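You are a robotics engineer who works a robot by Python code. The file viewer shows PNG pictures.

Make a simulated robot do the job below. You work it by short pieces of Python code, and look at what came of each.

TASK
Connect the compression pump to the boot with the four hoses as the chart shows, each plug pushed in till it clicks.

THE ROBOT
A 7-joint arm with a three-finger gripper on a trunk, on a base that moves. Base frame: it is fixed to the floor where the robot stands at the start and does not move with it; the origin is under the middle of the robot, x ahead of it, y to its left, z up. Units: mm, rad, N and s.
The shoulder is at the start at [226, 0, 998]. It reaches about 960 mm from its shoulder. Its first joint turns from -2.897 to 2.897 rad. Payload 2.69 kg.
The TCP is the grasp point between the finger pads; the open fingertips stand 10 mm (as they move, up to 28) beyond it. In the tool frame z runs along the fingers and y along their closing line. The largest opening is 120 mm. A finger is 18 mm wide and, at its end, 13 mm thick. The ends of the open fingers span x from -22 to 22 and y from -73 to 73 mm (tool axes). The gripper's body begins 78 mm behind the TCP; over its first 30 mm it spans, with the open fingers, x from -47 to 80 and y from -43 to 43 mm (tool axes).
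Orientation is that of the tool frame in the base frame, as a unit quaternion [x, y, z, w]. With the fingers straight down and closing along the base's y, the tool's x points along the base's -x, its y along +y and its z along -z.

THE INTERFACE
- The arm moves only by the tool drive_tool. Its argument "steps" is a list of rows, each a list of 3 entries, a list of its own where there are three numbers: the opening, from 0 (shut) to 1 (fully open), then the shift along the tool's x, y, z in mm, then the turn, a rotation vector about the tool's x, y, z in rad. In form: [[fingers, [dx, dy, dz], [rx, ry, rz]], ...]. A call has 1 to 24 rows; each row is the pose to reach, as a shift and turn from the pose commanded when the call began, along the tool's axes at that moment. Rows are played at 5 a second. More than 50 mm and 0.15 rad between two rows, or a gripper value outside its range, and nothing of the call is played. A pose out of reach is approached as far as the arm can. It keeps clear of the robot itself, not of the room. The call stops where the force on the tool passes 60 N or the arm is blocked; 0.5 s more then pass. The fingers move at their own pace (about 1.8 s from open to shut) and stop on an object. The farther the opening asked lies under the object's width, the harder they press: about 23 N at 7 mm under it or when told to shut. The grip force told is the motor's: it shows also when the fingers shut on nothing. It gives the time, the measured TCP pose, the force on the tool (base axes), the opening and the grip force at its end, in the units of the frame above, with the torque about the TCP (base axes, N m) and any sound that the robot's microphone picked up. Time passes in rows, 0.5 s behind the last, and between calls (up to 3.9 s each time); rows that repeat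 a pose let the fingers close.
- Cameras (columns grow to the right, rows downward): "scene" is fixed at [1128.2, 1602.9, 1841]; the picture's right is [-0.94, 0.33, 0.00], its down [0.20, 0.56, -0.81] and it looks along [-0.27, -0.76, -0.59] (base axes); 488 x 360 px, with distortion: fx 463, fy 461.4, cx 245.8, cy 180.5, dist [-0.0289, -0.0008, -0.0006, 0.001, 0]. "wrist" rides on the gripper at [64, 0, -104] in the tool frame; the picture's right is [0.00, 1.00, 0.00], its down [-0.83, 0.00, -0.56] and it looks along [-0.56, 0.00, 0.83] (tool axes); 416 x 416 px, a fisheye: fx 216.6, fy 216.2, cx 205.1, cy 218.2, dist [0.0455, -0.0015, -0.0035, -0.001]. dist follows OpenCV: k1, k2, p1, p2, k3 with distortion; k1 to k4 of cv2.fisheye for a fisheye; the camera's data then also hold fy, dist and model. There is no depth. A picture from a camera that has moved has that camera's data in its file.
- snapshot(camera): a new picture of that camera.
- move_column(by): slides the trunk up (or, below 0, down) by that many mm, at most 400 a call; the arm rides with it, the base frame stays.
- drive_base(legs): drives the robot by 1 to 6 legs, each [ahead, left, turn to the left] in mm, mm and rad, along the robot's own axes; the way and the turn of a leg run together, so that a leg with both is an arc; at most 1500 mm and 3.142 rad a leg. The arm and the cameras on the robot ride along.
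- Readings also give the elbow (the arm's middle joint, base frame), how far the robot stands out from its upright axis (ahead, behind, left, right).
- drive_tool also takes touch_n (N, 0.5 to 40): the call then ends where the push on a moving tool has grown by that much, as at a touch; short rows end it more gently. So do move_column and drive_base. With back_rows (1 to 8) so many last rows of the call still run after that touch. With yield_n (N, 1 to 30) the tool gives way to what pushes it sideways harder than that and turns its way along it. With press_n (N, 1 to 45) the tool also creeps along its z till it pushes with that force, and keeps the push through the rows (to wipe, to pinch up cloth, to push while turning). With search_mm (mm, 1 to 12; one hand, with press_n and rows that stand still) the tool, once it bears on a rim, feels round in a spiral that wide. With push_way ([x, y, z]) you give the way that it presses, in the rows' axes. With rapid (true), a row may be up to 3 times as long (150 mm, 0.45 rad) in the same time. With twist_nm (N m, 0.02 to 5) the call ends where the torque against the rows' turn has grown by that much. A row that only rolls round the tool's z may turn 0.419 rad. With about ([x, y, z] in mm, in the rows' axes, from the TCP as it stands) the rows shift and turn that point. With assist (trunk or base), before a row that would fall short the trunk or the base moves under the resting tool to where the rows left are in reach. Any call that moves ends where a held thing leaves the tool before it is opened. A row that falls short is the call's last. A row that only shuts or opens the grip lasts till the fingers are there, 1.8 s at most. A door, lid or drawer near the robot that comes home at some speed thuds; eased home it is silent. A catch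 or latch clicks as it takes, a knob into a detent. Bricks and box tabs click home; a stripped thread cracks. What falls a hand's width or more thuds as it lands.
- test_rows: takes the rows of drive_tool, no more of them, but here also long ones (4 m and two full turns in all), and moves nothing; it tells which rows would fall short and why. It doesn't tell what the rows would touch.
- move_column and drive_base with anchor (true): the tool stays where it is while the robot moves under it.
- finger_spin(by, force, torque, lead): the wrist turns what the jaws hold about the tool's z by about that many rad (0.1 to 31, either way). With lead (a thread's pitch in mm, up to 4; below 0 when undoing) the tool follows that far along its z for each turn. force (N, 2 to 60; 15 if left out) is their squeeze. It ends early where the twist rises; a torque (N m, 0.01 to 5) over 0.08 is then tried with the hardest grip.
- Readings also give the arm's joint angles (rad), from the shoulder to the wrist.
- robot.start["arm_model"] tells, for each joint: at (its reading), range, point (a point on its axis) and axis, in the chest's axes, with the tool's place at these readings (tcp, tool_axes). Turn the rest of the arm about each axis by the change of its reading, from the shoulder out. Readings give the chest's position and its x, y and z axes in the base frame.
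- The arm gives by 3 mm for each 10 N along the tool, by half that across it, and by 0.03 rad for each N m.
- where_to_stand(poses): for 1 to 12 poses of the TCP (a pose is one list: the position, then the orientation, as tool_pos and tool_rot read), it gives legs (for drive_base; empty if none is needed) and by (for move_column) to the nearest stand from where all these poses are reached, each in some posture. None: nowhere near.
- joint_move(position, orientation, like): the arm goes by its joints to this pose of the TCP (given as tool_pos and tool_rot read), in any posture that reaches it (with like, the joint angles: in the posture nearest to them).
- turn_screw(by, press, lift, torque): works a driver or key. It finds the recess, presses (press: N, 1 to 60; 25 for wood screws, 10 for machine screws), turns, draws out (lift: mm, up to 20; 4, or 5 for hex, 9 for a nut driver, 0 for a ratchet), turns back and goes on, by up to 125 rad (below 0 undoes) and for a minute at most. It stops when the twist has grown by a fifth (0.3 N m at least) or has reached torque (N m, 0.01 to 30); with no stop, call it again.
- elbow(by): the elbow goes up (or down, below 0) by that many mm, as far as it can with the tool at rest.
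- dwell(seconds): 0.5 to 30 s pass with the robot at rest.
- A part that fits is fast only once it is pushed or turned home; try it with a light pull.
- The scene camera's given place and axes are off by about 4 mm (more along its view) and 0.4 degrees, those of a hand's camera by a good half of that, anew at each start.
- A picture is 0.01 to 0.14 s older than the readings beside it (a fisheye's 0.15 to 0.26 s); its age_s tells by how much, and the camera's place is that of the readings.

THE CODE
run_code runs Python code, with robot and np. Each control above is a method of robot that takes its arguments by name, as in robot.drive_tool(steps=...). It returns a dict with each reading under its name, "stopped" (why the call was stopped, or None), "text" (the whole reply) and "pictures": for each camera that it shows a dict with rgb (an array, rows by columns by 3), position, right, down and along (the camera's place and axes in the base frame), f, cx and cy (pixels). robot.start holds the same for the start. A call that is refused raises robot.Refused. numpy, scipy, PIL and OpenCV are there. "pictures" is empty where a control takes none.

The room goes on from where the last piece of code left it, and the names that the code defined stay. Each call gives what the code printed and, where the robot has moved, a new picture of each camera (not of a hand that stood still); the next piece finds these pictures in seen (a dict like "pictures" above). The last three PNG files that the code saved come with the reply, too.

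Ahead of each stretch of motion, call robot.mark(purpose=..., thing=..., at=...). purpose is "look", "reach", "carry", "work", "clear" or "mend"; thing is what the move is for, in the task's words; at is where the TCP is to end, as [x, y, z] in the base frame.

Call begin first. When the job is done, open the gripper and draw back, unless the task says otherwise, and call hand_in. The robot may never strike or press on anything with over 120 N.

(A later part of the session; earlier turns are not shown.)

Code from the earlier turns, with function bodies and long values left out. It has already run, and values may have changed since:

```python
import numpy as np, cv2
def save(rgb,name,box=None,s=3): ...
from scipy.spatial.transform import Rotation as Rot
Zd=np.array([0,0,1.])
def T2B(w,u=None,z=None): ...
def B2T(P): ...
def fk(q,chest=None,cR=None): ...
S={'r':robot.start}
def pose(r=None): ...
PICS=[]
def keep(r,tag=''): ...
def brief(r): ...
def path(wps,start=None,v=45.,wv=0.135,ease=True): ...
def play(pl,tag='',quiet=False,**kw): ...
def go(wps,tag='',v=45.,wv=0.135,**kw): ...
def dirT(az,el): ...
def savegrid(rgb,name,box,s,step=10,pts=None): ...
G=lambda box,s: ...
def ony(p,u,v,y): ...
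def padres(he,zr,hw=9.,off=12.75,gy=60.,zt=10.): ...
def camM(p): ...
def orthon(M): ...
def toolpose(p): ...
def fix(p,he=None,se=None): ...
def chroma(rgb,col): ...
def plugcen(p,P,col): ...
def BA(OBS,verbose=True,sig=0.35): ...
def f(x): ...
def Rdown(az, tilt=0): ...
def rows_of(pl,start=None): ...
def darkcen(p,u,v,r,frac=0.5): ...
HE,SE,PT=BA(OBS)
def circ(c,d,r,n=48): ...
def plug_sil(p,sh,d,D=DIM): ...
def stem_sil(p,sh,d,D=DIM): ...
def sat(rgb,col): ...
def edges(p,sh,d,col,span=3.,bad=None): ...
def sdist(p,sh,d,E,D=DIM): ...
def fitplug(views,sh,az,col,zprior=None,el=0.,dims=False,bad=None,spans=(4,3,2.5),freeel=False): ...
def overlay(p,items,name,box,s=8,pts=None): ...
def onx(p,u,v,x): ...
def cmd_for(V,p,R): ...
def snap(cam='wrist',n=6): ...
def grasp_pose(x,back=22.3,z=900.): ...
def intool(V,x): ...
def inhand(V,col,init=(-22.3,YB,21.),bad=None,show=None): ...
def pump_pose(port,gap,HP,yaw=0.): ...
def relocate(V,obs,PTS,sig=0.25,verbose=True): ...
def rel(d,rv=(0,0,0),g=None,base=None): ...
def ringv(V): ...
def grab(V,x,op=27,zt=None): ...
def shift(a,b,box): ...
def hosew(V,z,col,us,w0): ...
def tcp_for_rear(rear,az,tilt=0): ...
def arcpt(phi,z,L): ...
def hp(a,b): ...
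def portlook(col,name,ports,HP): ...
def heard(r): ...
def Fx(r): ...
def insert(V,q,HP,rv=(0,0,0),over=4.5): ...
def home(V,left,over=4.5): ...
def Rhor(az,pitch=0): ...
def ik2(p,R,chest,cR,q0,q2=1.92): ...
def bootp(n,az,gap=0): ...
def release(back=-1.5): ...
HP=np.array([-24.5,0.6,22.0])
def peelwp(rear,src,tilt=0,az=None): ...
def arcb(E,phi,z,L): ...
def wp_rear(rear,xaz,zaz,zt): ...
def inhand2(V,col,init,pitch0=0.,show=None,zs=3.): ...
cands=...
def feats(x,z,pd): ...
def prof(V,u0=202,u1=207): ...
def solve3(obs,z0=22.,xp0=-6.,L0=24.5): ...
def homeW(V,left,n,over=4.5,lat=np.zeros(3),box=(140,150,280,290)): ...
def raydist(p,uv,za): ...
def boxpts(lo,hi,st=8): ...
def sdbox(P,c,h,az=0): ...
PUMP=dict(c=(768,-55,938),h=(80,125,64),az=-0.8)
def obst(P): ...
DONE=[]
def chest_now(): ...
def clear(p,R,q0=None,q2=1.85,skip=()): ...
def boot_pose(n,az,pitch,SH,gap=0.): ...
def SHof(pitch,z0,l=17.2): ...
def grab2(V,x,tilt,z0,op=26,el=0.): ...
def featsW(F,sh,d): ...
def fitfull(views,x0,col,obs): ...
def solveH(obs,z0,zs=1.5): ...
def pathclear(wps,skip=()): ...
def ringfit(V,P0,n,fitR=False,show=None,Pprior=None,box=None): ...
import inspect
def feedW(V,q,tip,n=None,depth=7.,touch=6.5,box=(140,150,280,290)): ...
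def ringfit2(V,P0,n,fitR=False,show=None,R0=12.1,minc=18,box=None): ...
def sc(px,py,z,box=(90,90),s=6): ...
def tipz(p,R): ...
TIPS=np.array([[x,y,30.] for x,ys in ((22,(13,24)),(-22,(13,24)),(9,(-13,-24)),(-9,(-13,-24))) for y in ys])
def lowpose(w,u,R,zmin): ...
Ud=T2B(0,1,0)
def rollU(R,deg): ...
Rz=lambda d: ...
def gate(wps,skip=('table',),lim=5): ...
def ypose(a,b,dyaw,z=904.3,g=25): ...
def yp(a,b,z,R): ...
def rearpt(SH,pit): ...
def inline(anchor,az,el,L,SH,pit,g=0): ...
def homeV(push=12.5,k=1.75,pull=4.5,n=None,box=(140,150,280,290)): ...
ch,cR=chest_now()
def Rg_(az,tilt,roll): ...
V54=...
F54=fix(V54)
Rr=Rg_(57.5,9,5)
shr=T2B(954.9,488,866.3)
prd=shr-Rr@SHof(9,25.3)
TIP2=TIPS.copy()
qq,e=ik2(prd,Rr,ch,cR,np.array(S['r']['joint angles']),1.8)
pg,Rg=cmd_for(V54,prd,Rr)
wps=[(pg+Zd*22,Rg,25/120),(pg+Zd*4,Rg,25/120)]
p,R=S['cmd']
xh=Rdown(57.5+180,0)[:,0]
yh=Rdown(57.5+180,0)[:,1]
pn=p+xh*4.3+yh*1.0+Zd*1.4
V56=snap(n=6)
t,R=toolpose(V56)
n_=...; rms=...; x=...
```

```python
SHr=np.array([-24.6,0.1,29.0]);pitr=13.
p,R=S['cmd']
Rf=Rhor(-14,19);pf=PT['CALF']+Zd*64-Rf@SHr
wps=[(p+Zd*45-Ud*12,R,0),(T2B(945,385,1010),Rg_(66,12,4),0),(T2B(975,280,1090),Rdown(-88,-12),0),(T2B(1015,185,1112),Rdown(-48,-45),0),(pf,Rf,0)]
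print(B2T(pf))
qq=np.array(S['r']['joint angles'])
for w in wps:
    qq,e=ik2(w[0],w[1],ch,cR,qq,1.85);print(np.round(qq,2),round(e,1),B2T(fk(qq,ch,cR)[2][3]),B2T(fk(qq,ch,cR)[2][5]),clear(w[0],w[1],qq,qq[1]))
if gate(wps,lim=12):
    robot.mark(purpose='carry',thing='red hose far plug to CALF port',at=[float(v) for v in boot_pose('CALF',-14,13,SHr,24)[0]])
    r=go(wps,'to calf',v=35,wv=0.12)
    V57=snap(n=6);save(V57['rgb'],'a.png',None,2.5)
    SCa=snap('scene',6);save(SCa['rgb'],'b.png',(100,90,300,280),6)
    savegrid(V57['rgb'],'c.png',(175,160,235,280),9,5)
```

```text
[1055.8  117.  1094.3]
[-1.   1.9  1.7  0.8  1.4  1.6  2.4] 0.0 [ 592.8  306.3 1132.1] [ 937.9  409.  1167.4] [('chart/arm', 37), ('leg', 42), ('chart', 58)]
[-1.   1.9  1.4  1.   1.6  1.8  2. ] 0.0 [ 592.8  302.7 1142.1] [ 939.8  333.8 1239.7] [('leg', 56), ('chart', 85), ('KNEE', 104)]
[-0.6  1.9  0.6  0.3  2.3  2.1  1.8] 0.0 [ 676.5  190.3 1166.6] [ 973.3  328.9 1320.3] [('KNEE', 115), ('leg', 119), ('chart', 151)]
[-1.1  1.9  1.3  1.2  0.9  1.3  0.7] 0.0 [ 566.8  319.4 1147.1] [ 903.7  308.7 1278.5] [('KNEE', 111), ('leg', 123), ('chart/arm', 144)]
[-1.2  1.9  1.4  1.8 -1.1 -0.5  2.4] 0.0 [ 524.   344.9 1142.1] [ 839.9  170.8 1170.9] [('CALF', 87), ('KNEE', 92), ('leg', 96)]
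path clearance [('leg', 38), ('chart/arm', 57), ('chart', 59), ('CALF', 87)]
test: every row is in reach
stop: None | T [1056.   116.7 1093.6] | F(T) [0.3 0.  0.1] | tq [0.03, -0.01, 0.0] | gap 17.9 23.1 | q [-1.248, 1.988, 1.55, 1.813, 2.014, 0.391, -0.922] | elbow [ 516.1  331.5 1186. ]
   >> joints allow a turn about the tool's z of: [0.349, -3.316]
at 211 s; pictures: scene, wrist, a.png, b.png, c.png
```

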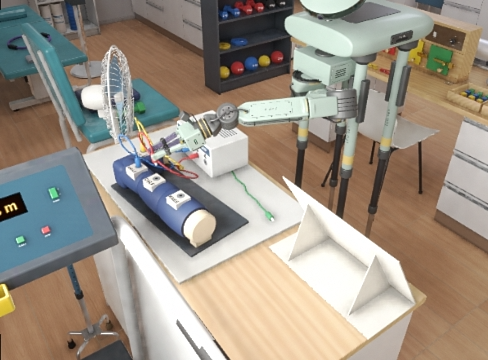

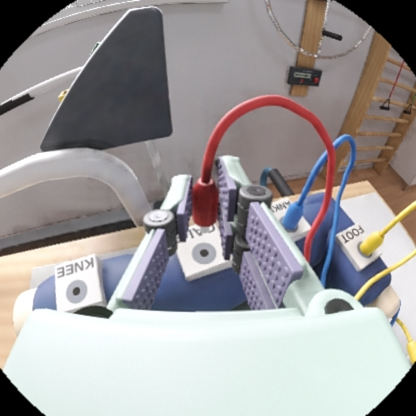

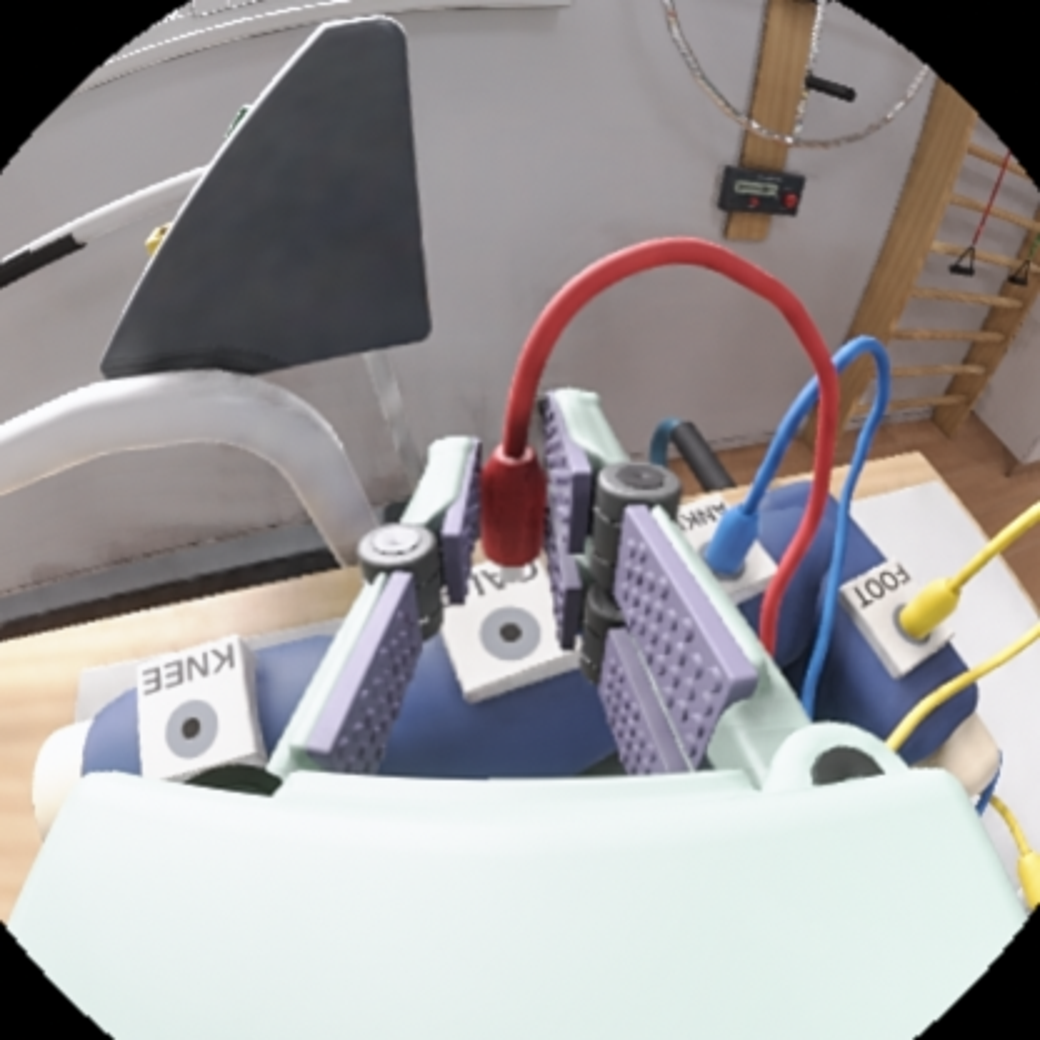

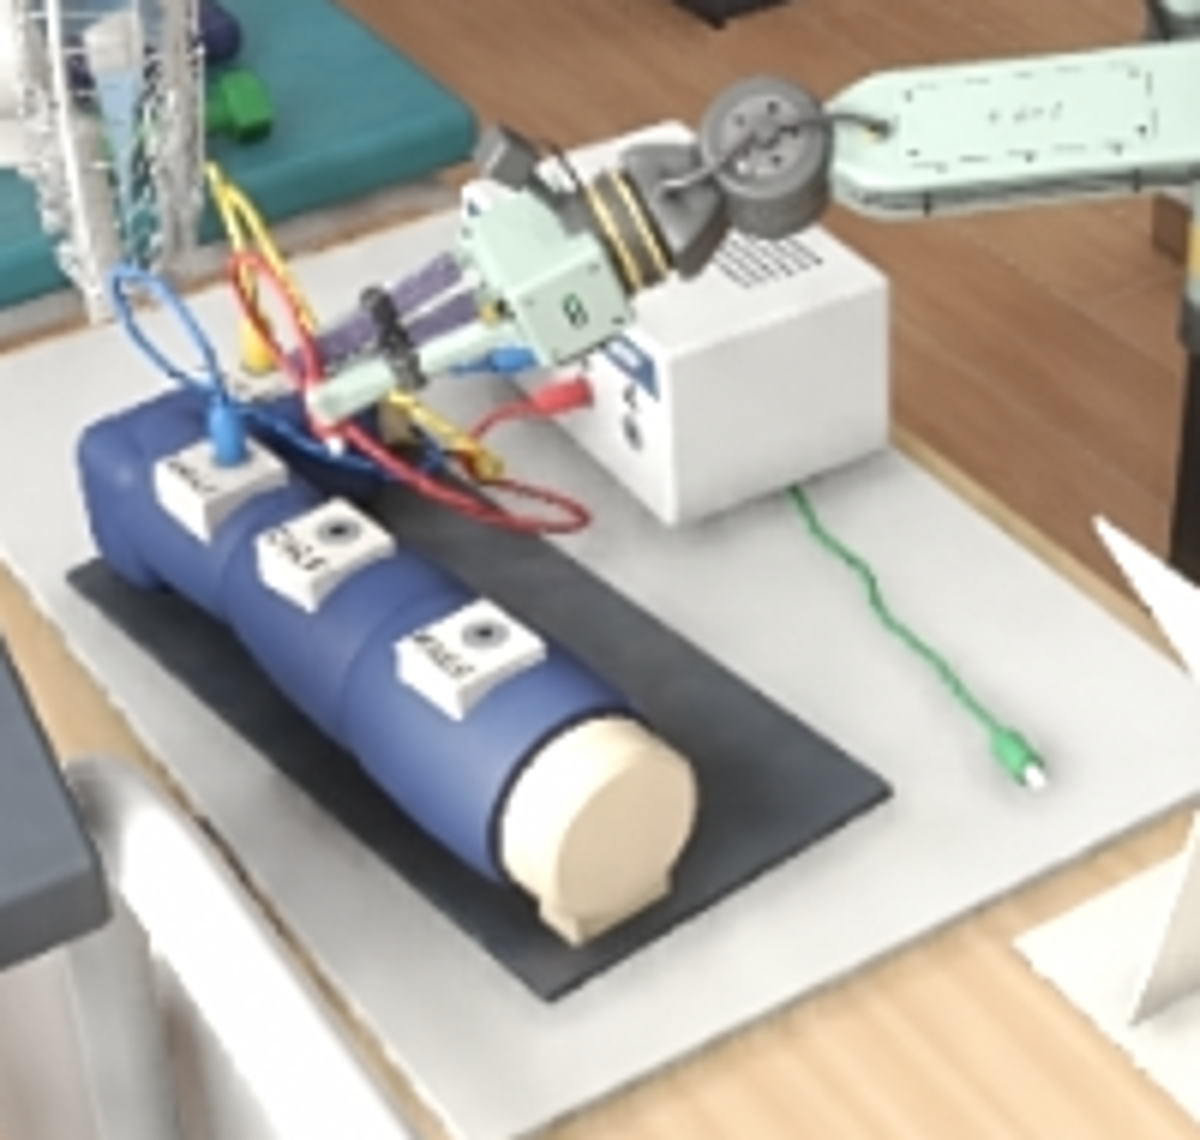

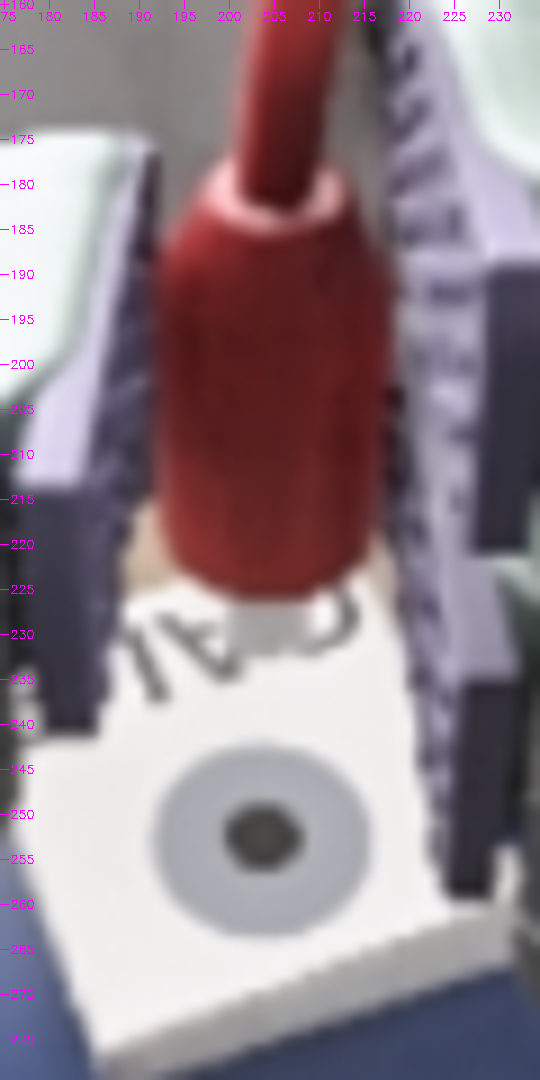

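```python
for z0 in (24,25,26): x,tip=solveH(np.array([183.0,226.2,232.9]),z0)
x,tip=solveH(np.array([183.0,226.2,232.9]),25.0)
SHr=np.array([x[0],0.0,x[1]]);pitr=x[2];tipr=np.array([tip[0],-0.1,tip[1]])
Pc,qc=ringfit(V57,PT['CALF'],Zd);ringfit(V57,PT['CALF'],Zd,fitR=True)
S['cmd']=pose();V57['cmd']=S['cmd']
R=Rhor(-14,pitr);p=Pc+Zd*23.5-R@SHr
pc,Rc=cmd_for(V57,p,R)
if gate([(pc,Rc,0)],lim=10):
    r=go([(pc,Rc,0)],'pre calf',v=12,wv=0.05,touch_n=6)
    V58=snap(n=6)
    Pc,qc=ringfit(V58,Pc,Zd,show='a.png');ringfit(V58,PT['CALF'],Zd,fitR=True)
    savegrid(V58['rgb'],'c.png',(175,160,235,260),10,5)
    t,R=toolpose(V58);print('down in tool',np.round(R.T@-Zd,3).tolist(),tipr)
```

```text
shoulder [-23.   27.1] pitch 11.9 tip [-36.2  29.9] res [ 0.2 -0.6  0.4 -0.3]
shoulder [-23.6  27.9] pitch 11.5 tip [-36.8  30.6] res [ 0.3 -0.8  0.5 -0.5]
shoulder [-24.2  28.7] pitch 11.0 tip [-37.4  31.3] res [ 0.3 -1.   0.6 -0.6]
shoulder [-23.6  27.9] pitch 11.5 tip [-36.8  30.6] res [ 0.3 -0.8  0.5 -0.5]
ring [1077.4  110.4 1001.4] R 12.0 90 rms 0.08 in tool [-81.4  -0.9  51.6]
ring [1079.3  109.9  997.6] R 12.24 90 rms 0.08 in tool [-84.4  -1.   54.7]
path clearance [('CALF', 43), ('leg', 51), ('KNEE', 59)]
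test: every row is in reach
stop: None | T [1056.8  116.8 1052.5] | F(T) [-0.3  0.4 -0.1] | tq [0.06, -0.02, -0.02] | gap 17.9 22.8 | q [-1.251, 1.658, 1.473, 1.887, 2.424, 0.475, -0.986] | elbow [ 525.2  359.5 1072.7]
   >> joints allow a turn about the tool's z of: [4.712, -3.665]
Traceback (most recent call last):
  File "code112", line 11, in <module>
    Pc,qc=ringfit(V58,Pc,Zd,show='a.png');ringfit(V58,PT['CALF'],Zd,fitR=True)
          ~~~~~~~^^^^^^^^^^^^^^^^^^^^^^^^
  File "code72", line 21, in ringfit
    s=least_squares(f,x,loss='soft_l1');x=s.x
  File "code72", line 19, in f
    X=o+rays*(((x[:3]-o)@n)/(rays@n))[:,None]
                             ~~~~^~
ValueError: matmul: Input operand 1 has a mismatch in its core dimension 0, with gufunc signature (n?,k),(k,m?)->(n?,m?) (size 3 is different from 0)
at 214 s; pictures: scene, wrist
```

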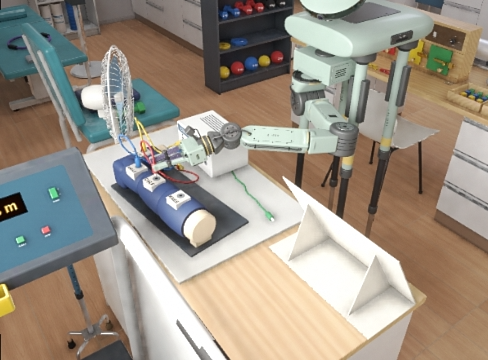

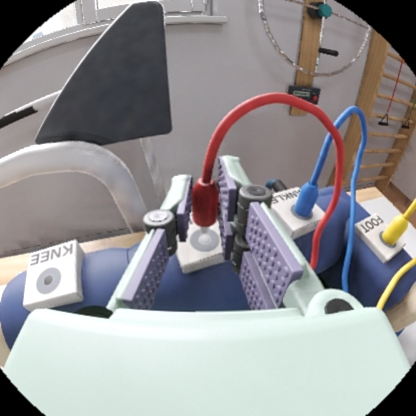

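```python
savegrid(V58['rgb'],'c.png',(175,160,235,260),10,5)
Pc0=T2B(1077.4,110.4,1001.4)
Pc,qc=ringfit2(V58,Pc0,Zd,show='a.png',R0=12.0);ringfit2(V58,Pc0,Zd,fitR=True)
t,R=toolpose(V58);print('down in tool',np.round(R.T@-Zd,3).tolist(),tipr)
```

```text
ring [1074.   111.5 1002.3] R 12.0 57 rms 0.11 in tool [-46.3   0.   29.7] px [204.3 239.2]
ring [1074.7  111.4 1001.4] R 12.08 57 rms 0.11 in tool [-47.   -0.   30.6] px [204.3 239.2]
down in tool [-0.98, 0.004, 0.199] [-36.8  -0.1  30.6]
at 214 s; pictures: c.png, a.png
```

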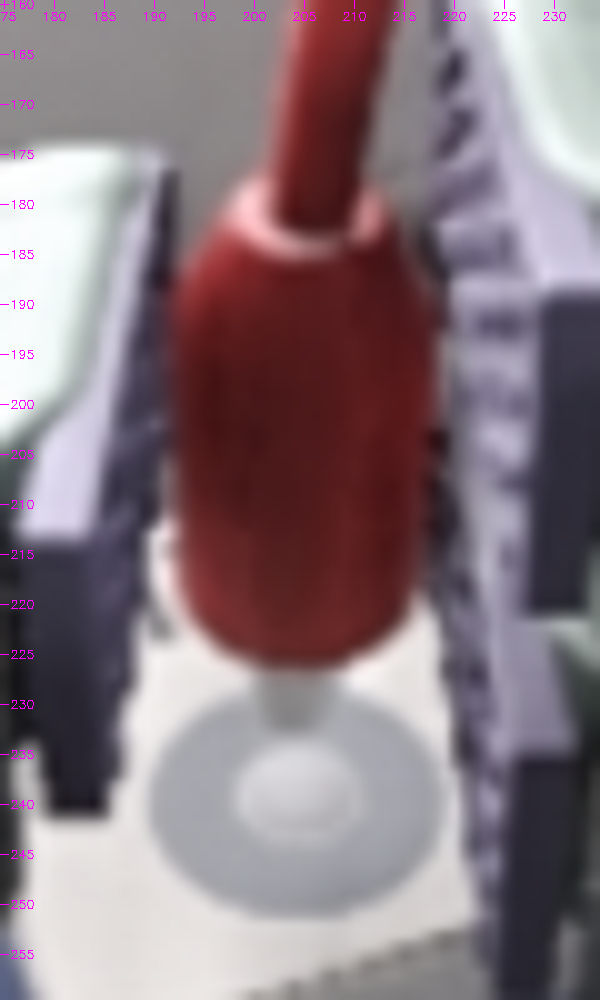

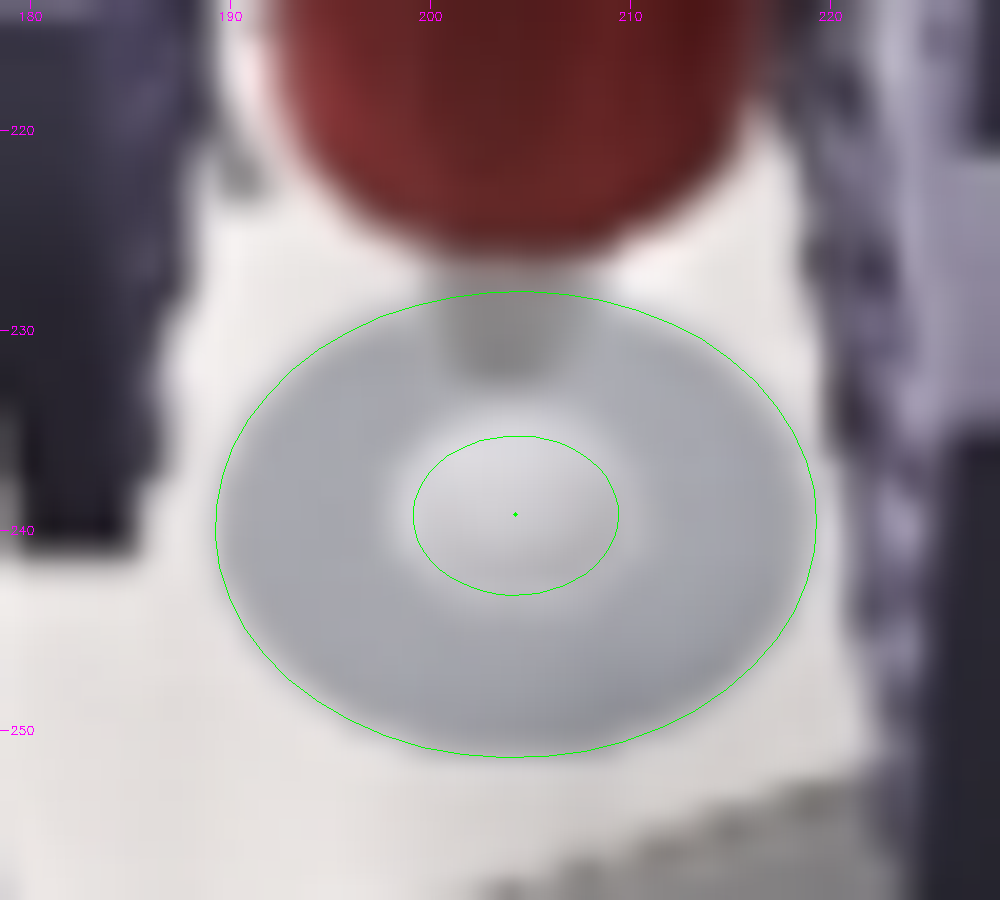

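```python
robot.mark(purpose='work',thing='push red plug into CALF port',at=[float(v) for v in S['cmd'][0]-Zd*23])
p,Rc=S['cmd'];fw=Rc[:,2].copy();fw[2]=0;fw/=np.linalg.norm(fw)
lat=-fw*1.8
r=play([(p+lat*0.7-Zd*2.5,Rc,0),(p+lat-Zd*5.5,Rc,0),(p+lat-Zd*7.7,Rc,0)],'feed',touch_n=6)
V59=snap(n=8)
Pc2,qc=ringfit2(V59,Pc,Zd,show='a.png',R0=12.0);ringfit2(V59,Pc,Zd,fitR=True)
savegrid(V59['rgb'],'c.png',(180,205,230,255),20,5)
```

```text
stop: None | T [1053.7  118.7 1045.4] | F(T) [0.6 0.2 0.1] | tq [0.01, 0.01, 0.02] | gap 17.9 22.9 | q [-1.258, 1.635, 1.477, 1.895, 2.443, 0.476, -0.981] | elbow [ 523.2  363.4 1063.3]
   >> joints allow a turn about the tool's z of: [4.538, -3.665]
ring [1075.2  110.6 1001.8] R 12.0 32 rms 0.1 in tool [-38.3   1.2  30.4] px [205.8 230.8]
ring [1074.7  110.7 1002.3] R 11.94 32 rms 0.1 in tool [-37.8   1.2  29.8] px [205.8 230.8]
at 215 s; pictures: scene, wrist, a.png, c.png
```

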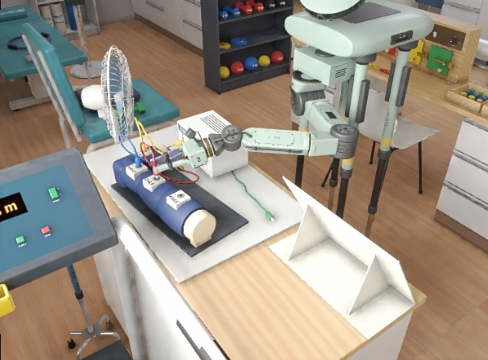

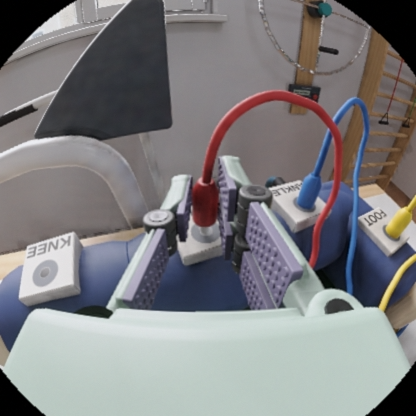

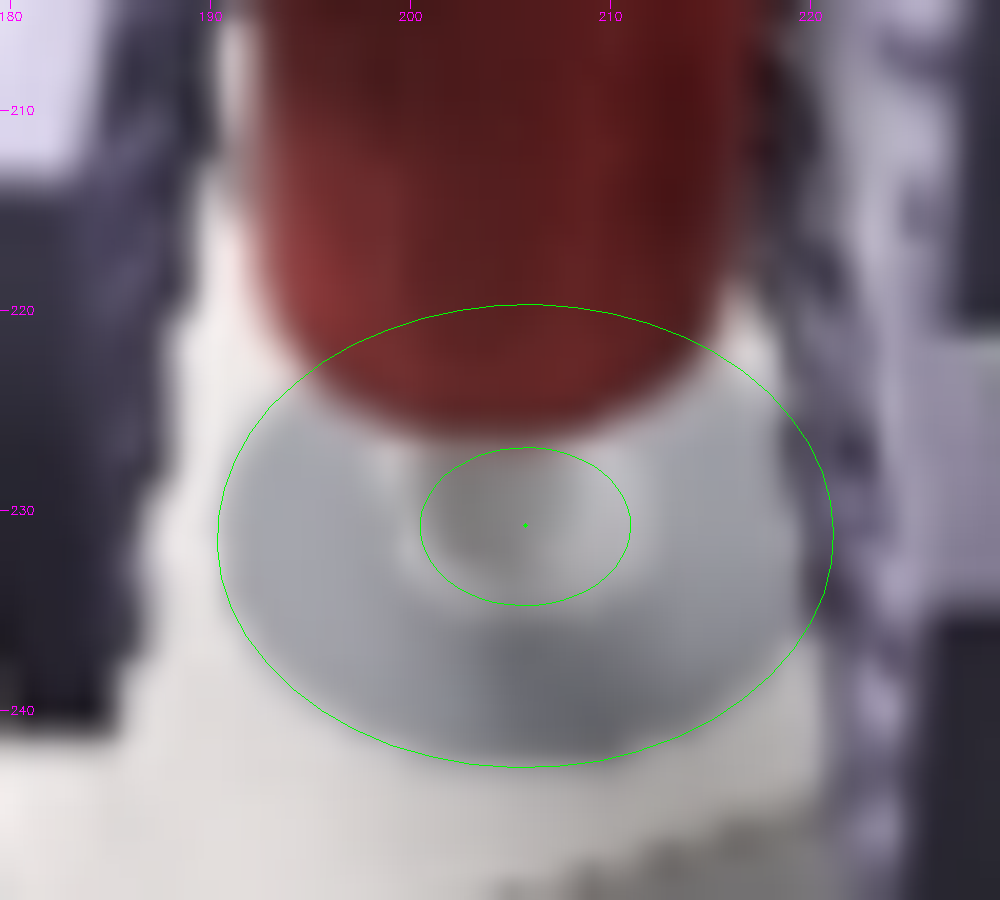

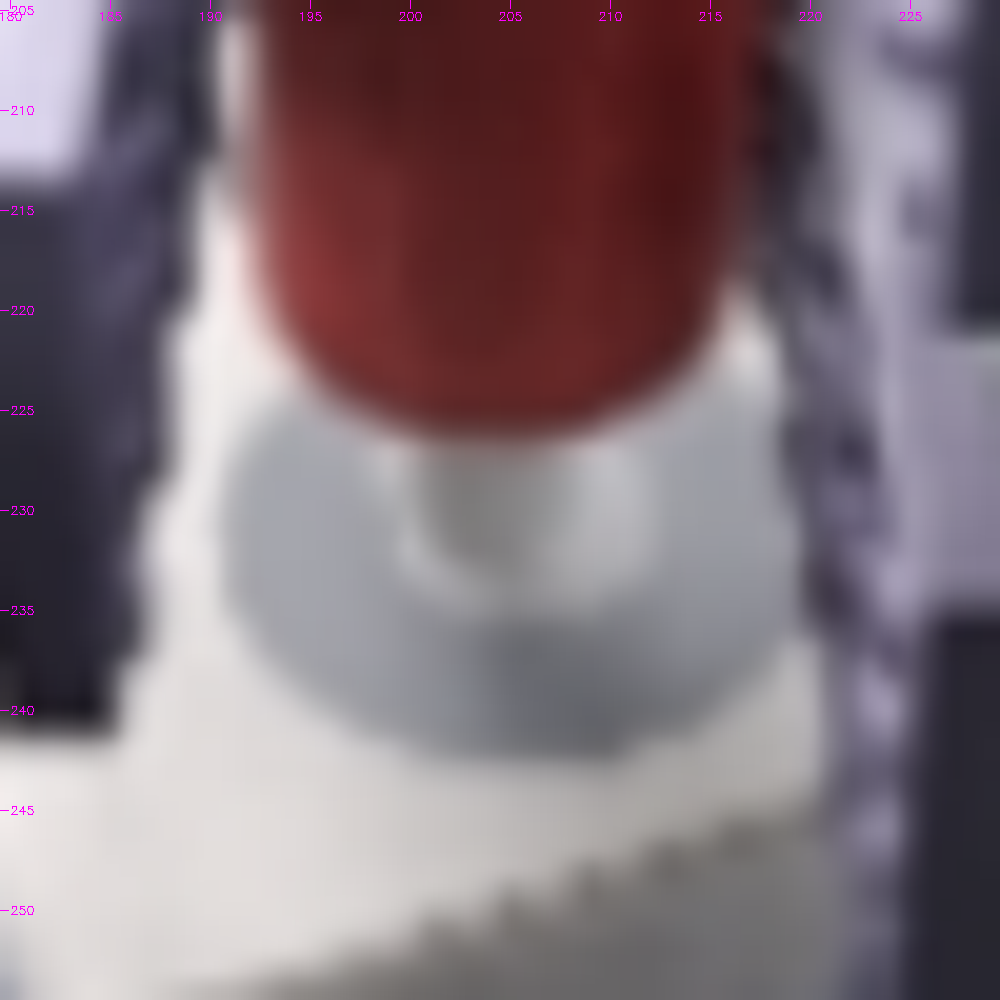

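```python
p,Rc=S['cmd'];lat=Rc[:,1]*1.2;lat[2]=0;z0_=pose()[0]
r=play([(p+lat,Rc,0)]+[(p+lat-Zd*x,Rc,0) for x in (1.5,3.2,5,7,9,10.8)],'feed',touch_n=11)
V60=snap(n=4);save(V60['rgb'],'b.png',(140,150,280,290),8);print(B2T(pose()[0]-z0_))
```

```text
stop: None | T [1054.   117.1 1036.2] | F(T) [1.6 0.7 4.1] | tq [0.04, -0.17, 0.02] | gap 17.9 22.6 | q [-1.253, 1.599, 1.478, 1.899, 2.478, 0.483, -0.977] | elbow [ 521.6  361.3 1053. ]
   >> joints allow a turn about the tool's z of: [4.538, -3.665]
[ 0.3 -1.5 -9.2]
at 217 s; pictures: scene, wrist, b.png
```

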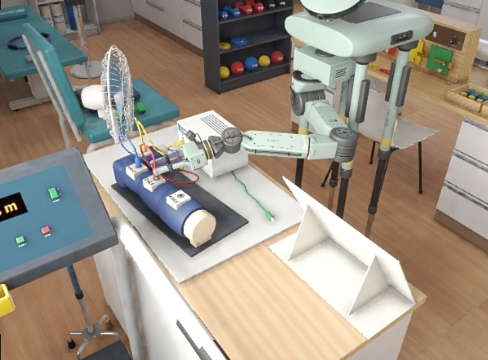

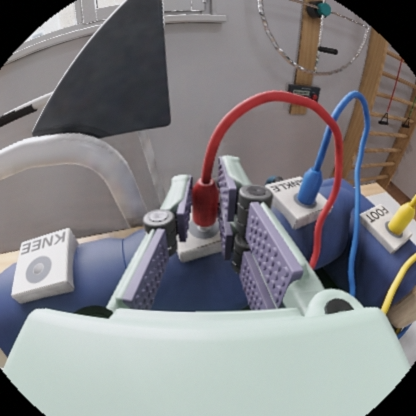

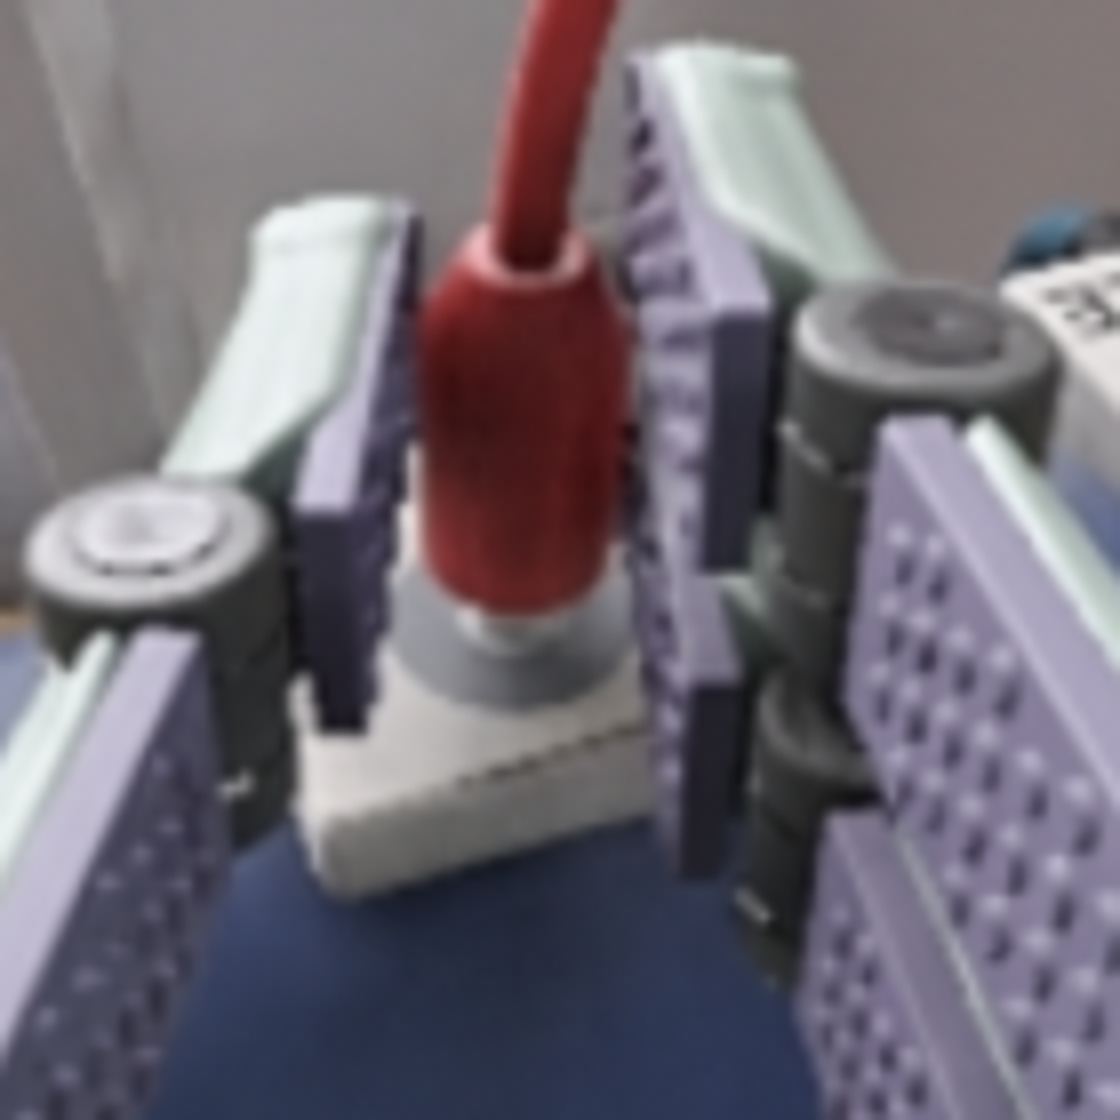

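```python
print(homeV(push=14,pull=3.5))
```

```text
stop: None | T [1054.2  116.8 1030.1] | F(T) [ 4.7  1.2 16.1] | tq [-0.07, -0.39, 0.06] | gap 17.9 23.4 | q [-1.255, 1.567, 1.485, 1.904, 2.536, 0.478, -0.997] | elbow [ 522.9  361.7 1040.2]
   >> joints allow a turn about the tool's z of: [4.538, -3.665]
   >> heard: snap
moved [ 0.2 -0.4 -6.1] Fn 16.1
stop: None | T [1054.6  116.6 1030.2] | F(T) [ 3.7  0.7 -3.4] | tq [0.03, -0.08, 0.02] | gap 17.9 22.4 | q [-1.253, 1.597, 1.489, 1.901, 2.492, 0.483, -0.99] | elbow [ 524.8  360.8 1049.8]
   >> mean force: [3.3, 1.11, -3.35]
   >> joints allow a turn about the tool's z of: [4.538, -3.665]
pulled [ 0.6 -0.6 -6. ]
True
at 219 s; pictures: scene, wrist, b.png, c.png
```

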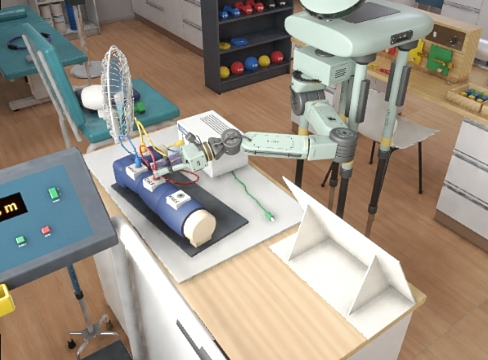

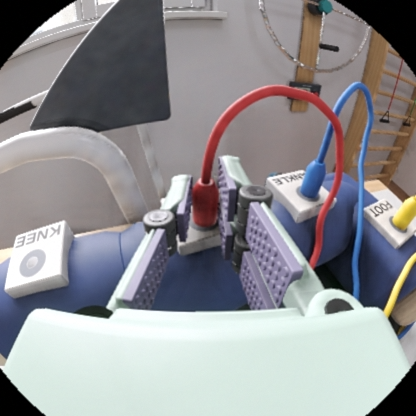

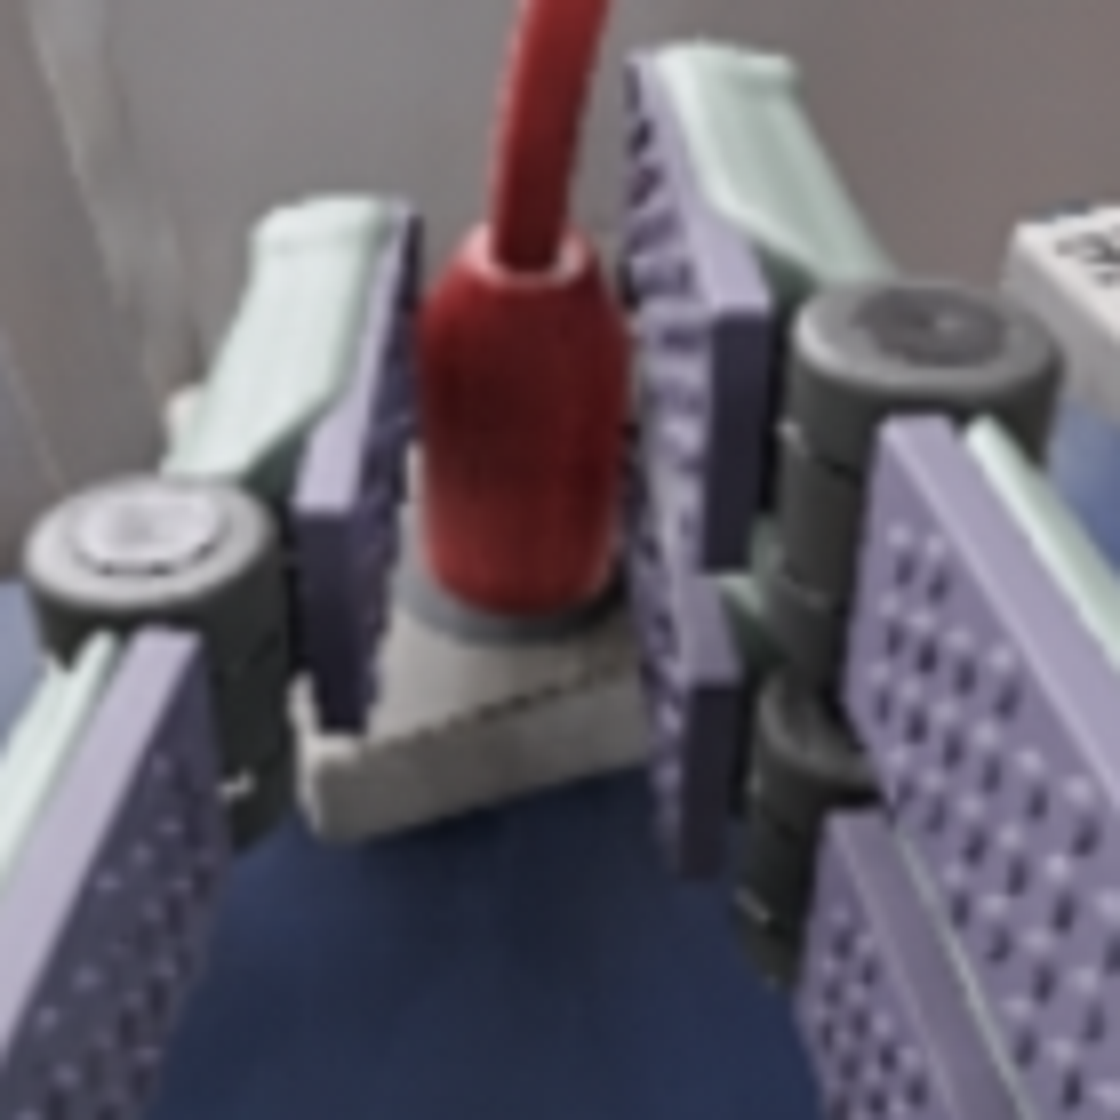

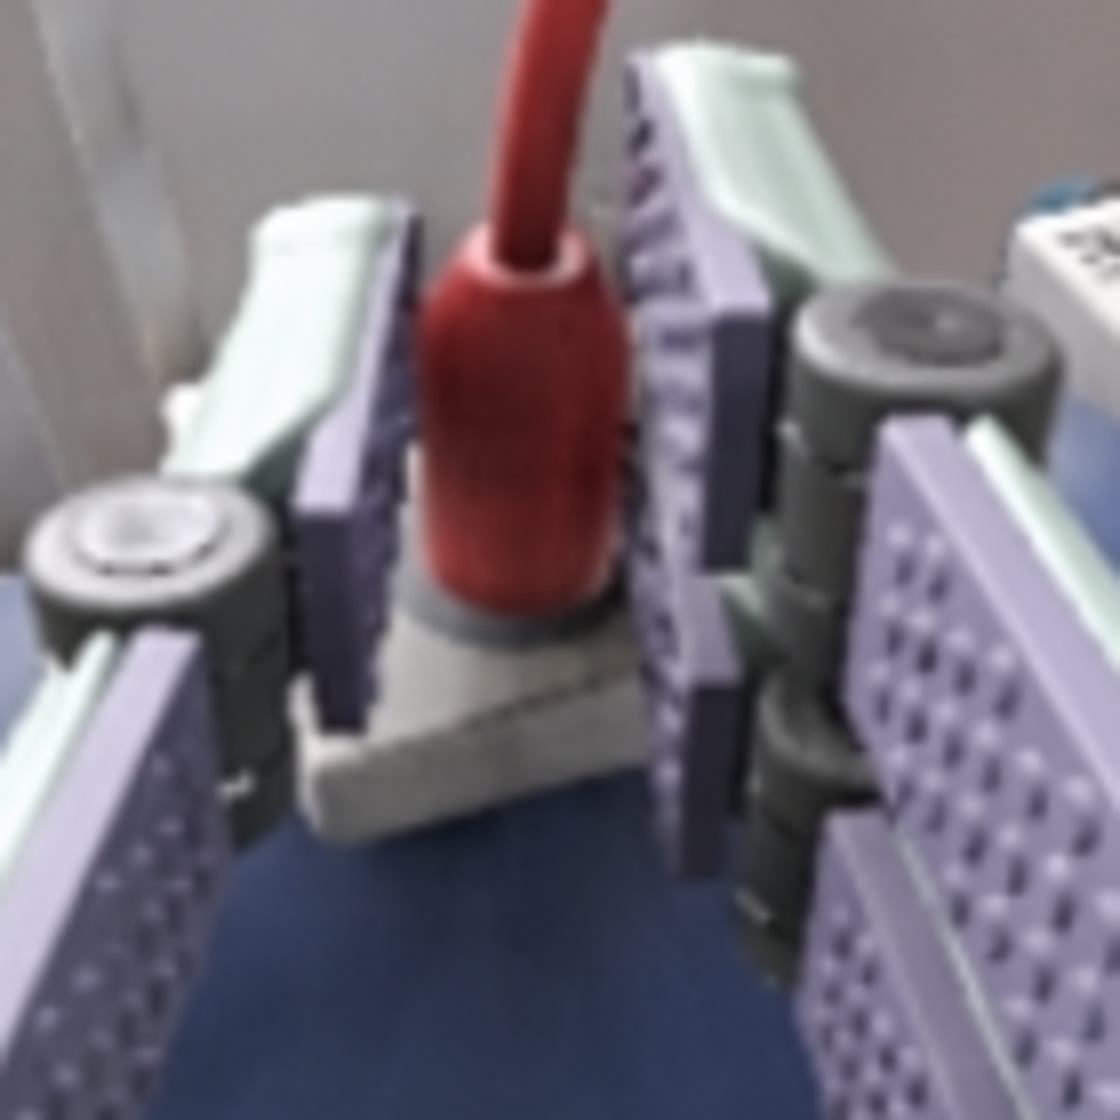

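```python
DONE.append('CALF')
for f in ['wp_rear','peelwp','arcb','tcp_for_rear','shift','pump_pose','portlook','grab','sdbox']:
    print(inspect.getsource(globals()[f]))
print(PUMP,HP)
def show(wl):
    for w in wl: 
        x=B2T(w[1][:,0]*100)/100;z=B2T(w[1][:,2]*100)/100
        print(B2T(w[0]),'xaz',round(np.degrees(np.arctan2(x[1],x[0]))),'xel',round(np.degrees(np.arcsin(x[2]))),'z',np.round(z,2).tolist())
for n in ('wA','wB'):
    print(n);
    try: show(globals()[n])
    except Exception as e: print(e,type(globals()[n]))
print(type(cands),len(cands))
try:
    for c in (cands.values() if isinstance(cands,dict) else cands): print('cand');show(c)
except Exception as e: print(e)
print([(p['tag'],B2T(p['tp'][0]).round().tolist()) for p in PICS])
```

```text
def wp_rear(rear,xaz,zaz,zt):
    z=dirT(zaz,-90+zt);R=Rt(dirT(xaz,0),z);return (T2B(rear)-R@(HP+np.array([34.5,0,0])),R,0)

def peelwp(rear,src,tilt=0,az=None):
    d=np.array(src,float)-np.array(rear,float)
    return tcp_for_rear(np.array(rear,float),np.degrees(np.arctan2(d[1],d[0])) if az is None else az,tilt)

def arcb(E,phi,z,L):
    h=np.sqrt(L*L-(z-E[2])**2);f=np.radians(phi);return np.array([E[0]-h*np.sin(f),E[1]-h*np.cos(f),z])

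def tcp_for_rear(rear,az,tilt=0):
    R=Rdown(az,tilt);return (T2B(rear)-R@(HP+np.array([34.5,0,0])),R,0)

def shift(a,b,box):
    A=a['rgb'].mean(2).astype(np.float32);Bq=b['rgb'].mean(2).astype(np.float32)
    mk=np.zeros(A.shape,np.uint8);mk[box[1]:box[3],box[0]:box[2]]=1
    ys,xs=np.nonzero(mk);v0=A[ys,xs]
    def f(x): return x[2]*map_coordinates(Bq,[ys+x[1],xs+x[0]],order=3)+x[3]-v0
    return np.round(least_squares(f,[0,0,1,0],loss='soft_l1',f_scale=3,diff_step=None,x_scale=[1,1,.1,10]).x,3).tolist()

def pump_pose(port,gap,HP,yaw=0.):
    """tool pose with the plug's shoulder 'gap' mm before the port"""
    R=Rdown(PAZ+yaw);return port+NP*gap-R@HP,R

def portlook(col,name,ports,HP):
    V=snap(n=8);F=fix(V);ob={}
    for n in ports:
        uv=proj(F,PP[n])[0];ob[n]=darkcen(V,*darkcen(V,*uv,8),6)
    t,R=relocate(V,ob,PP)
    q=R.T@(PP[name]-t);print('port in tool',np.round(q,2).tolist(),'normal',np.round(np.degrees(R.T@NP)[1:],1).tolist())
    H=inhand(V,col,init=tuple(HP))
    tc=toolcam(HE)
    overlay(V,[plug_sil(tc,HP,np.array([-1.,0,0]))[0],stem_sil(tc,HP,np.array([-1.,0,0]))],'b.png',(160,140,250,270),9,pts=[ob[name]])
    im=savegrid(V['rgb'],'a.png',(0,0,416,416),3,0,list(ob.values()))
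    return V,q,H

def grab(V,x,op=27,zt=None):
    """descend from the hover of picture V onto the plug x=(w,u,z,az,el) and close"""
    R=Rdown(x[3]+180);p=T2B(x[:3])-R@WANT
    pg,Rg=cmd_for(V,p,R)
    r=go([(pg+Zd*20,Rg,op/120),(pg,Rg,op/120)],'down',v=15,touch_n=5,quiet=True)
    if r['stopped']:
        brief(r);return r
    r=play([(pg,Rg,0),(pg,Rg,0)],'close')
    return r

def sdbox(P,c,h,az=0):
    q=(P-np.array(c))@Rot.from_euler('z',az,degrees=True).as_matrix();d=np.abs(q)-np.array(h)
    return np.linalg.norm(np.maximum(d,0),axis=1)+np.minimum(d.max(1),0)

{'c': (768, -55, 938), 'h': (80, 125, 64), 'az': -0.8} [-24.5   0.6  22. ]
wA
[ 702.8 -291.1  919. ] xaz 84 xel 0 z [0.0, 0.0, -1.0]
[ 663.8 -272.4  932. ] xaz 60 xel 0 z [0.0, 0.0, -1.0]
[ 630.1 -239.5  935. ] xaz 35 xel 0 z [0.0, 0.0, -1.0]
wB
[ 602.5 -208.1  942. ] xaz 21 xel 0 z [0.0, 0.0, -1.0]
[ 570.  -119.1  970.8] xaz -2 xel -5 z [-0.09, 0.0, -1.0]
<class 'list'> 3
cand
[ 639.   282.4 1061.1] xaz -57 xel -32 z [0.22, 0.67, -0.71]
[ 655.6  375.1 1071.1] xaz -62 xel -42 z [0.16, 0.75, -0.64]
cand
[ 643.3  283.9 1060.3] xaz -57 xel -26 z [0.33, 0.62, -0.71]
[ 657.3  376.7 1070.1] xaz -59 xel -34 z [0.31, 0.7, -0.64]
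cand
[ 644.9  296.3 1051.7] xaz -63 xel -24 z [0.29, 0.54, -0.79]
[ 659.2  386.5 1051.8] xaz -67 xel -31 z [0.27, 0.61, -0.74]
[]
at 219 s; pictures: none, as the robot has not moved
```

```python
ch0,cR0=chest_now()
RNG=np.array(robot.start['arm_model']['range'])
def chest_at(dw,du=0): return ch0+T2B(dw,du,0)
SHg=np.array([-23.,0.3,23.5]);pitg=3.
def peelgeo(up,theta,psi):
    L=up+296;D=L*np.sin(np.radians(theta));uP=up+L*np.cos(np.radians(theta));d=D-72
    P=np.array([690-d*np.cos(np.radians(psi)),uP,873+d*np.sin(np.radians(psi))]);E=np.array([690,up+(uP-up)*72/D,873.])
    if E[1]>68: E=np.array([762-72*(68-up)/(E[1]-up),68,873.])
    return P,E
def orient(P,E,roll,dpitch=0.):
    d=np.array(P)-np.array(E);az=np.degrees(np.arctan2(d[1],d[0]));el=np.degrees(np.arctan2(d[2],np.hypot(*d[:2])))
    R=Rdown(az+180,el)@Rot.from_rotvec([np.radians(roll),0,0]).as_matrix()
    # tilt about tool y (positive: more tilt)
    Rt_=Rdown(0,0).T@Rdown(0,pitg+dpitch)
    return R@Rt_,az,el
def evalpose(p,R,chx,q0,q2=1.9):
    q,e=ik2(p,R,chx,cR0,np.array(q0,float),q2);m=np.min(np.minimum(q-RNG[:,0],RNG[:,1]-q))
    pts=fk(q,chx,cR0)[2];C=np.array([B2T(pts[5]+(pts[3]-pts[5])*f) for f in np.linspace(0,1,10)])
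    arm=min(v.min() for v in obst(C).values())-50
    return q,e,m,clear(p,R)[0],round(arm)
for dw in (-110,-190):
  chx=chest_at(dw);print('dw',dw)
  for up,th,ps in ((-95,90,40),(-60,68,60),(-20,60,65),(20,58,65),(68,55,55)):
    P,E=peelgeo(up,th,ps);out=[]
    for dp in (0,-15,-30):
        best=[]
        for roll in range(-90,91,15):
            R,az,el=orient(P,E,roll,dp);p=T2B(P)-R@rearpt(SHg,pitg)
            q,e,m,c,arm=evalpose(p,R,chx,[-1.0,1.9,1.3,2.0,1.3,1.8,0.5])
            if e<1 and m>0.08 and c[1]>12 and arm>10: best.append((roll,round(m,2),c[1]))
        out.append((dp,best))
    print(up,P.round(),E.round(),'az,el',round(az),round(el));[print('    ',o) for o in out]
```

```text
dw -110
-95 [591. -95. 956.] [690. -95. 873.] az,el 180 40
     (0, [(-90, np.float64(0.26), 22)])
     (-15, [(-90, np.float64(0.09), 46), (-75, np.float64(0.19), 27)])
     (-30, [(-60, np.float64(0.13), 32), (-45, np.float64(0.24), 26), (-30, np.float64(0.26), 26), (-15, np.float64(0.26), 30), (0, np.float64(0.26), 36), (15, np.float64(0.11), 30)])
-60 [ 617.   28. 1000.] [690. -31. 873.] az,el 141 53
     (0, [])
     (-15, [(-90, np.float64(0.26), 18)])
     (-30, [(-90, np.float64(0.26), 37), (-75, np.float64(0.26), 19), (-60, np.float64(0.26), 18), (-45, np.float64(0.14), 26)])
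-20 [ 619.  118. 1024.] [690.  22. 873.] az,el 126 52
     (0, [])
     (-15, [])
     (-30, [])
20 [ 607.  187. 1051.] [690.  65. 873.] az,el 124 50
     (0, [])
     (-15, [])
     (-30, [])
68 [ 560.  277. 1058.] [762.  68. 873.] az,el 134 33
     (0, [])
     (-15, [])
     (-30, [(15, np.float64(0.12), 214), (30, np.float64(0.26), 213), (45, np.float64(0.13), 214)])
dw -190
-95 [591. -95. 956.] [690. -95. 873.] az,el 180 40
     (0, [(-90, np.float64(0.26), 22)])
     (-15, [(-90, np.float64(0.26), 46), (-75, np.float64(0.26), 27)])
     (-30, [(-90, np.float64(0.15), 70), (-75, np.float64(0.26), 50), (-60, np.float64(0.26), 32), (-45, np.float64(0.26), 26), (-30, np.float64(0.26), 26), (-15, np.float64(0.26), 30), (0, np.float64(0.25), 36)])
-60 [ 617.   28. 1000.] [690. -31. 873.] az,el 141 53
     (0, [])
     (-15, [(-90, np.float64(0.21), 18)])
     (-30, [(-90, np.float64(0.26), 37), (-75, np.float64(0.26), 19), (-60, np.float64(0.16), 18)])
-20 [ 619.  118. 1024.] [690.  22. 873.] az,el 126 52
     (0, [])
     (-15, [])
     (-30, [(60, np.float64(0.09), 93)])
20 [ 607.  187. 1051.] [690.  65. 873.] az,el 124 50
     (0, [])
     (-15, [])
     (-30, [(45, np.float64(0.08), 135), (60, np.float64(0.15), 143)])
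68 [ 560.  277. 1058.] [762.  68. 873.] az,el 134 33
     (0, [])
     (-15, [(45, np.float64(0.12), 181)])
     (-30, [(15, np.float64(0.09), 214), (30, np.float64(0.25), 213), (45, np.float64(0.26), 214), (60, np.float64(0.11), 217)])
at 219 s; pictures: none, as the robot has not moved
```

```python
p0,R0=S['cmd'];fw=R0[:,2].copy();fw[2]=0;fw/=np.linalg.norm(fw)
g=32/120;pr=p0-Zd*2
w1=(pr-fw*42+Zd*8,R0,g)
w2=(T2B(950,120,1085),Rdown(-5,-42),g)
wps=[w1,w2]
chx=chest_at(-110)
for P,R in (((840,120,1085),Rdown(-5,-42)),((790,-40,1085),Rdown(30,-12)),((765,-240,1050),Rdown(75,0)),((762.5,-318,945),Rdown(91,0)),((762.5,-318,901),Rdown(91,0))):
    q,e,m,c,arm=evalpose(T2B(*P),R,chx,[-0.5,1.9,1.3,1.8,1.3,1.5,-1.5]);print(P,np.round(q,2).tolist(),round(e,1),round(m,2),c,arm)
if gate(wps,skip=('table','CALF plug'),lim=8):
    robot.mark(purpose='clear',thing='red plug in CALF port',at=[float(v) for v in w2[0]])
    r=play([(pr,R0,g),(pr,R0,g)],'release',quiet=True)
    r=go(wps,'back',v=42)
    robot.mark(purpose='reach',thing='green hose plug right of the pump',at=[float(v) for v in T2B(762.5,-318,901)])
    r=keep(robot.drive_base(legs=[[-115,0,0]]));S['cmd']=pose();brief(r);print(r['robot x, y, heading'])
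    SCg=snap('scene',8);save(SCg['rgb'],'b.png',(100,80,320,280),6)
```

```text
(840, 120, 1085) [-1.26, 1.9, 1.21, 1.88, 1.58, 1.2, -0.68] 0.0 0.26 ('pump', 87) 215
(790, -40, 1085) [-0.64, 1.9, 1.16, 1.56, 1.44, 1.95, -1.5] 0.0 0.06 ('pump', 103) 180
(765, -240, 1050) [-0.19, 1.9, 1.32, 1.3, 1.31, 1.89, -2.5] 0.0 0.12 ('pump', 78) 131
(762.5, -318, 945) [-0.04, 1.9, 1.63, 1.27, 1.24, 1.62, -2.82] 0.0 0.18 ('pump', 57) 112
(762.5, -318, 901) [-0.04, 1.9, 1.74, 1.32, 1.21, 1.5, -2.82] 0.0 0.18 ('pump', 52) 90
path clearance [('leg', 38), ('CALF', 40), ('KNEE', 53), ('pump', 55)]
test: every row is in reach
stop: None | T [ 947.9  120.3 1085. ] | F(T) [-0.2  1.1  1.1] | tq [0.01, -0.0, 0.01] | gap 31.6 0.1 | q [-1.286, 1.967, 1.251, 1.88, 1.525, 1.134, -0.67] | elbow [ 503.3  336.1 1187.8]
   >> joints allow a turn about the tool's z of: [3.665, -2.269]
stop: None | T [ 834.5  119.8 1085.1] | F(T) [-0.2  0.4  0.6] | tq [-0.04, 0.01, -0.02] | gap 31.6 0.1 | q [-1.286, 1.965, 1.251, 1.88, 1.525, 1.134, -0.67] | elbow [ 386.5  336.2 1188.6]
[28.1, 35.4, 0.28]
at 224 s; pictures: scene, wrist, b.png
```

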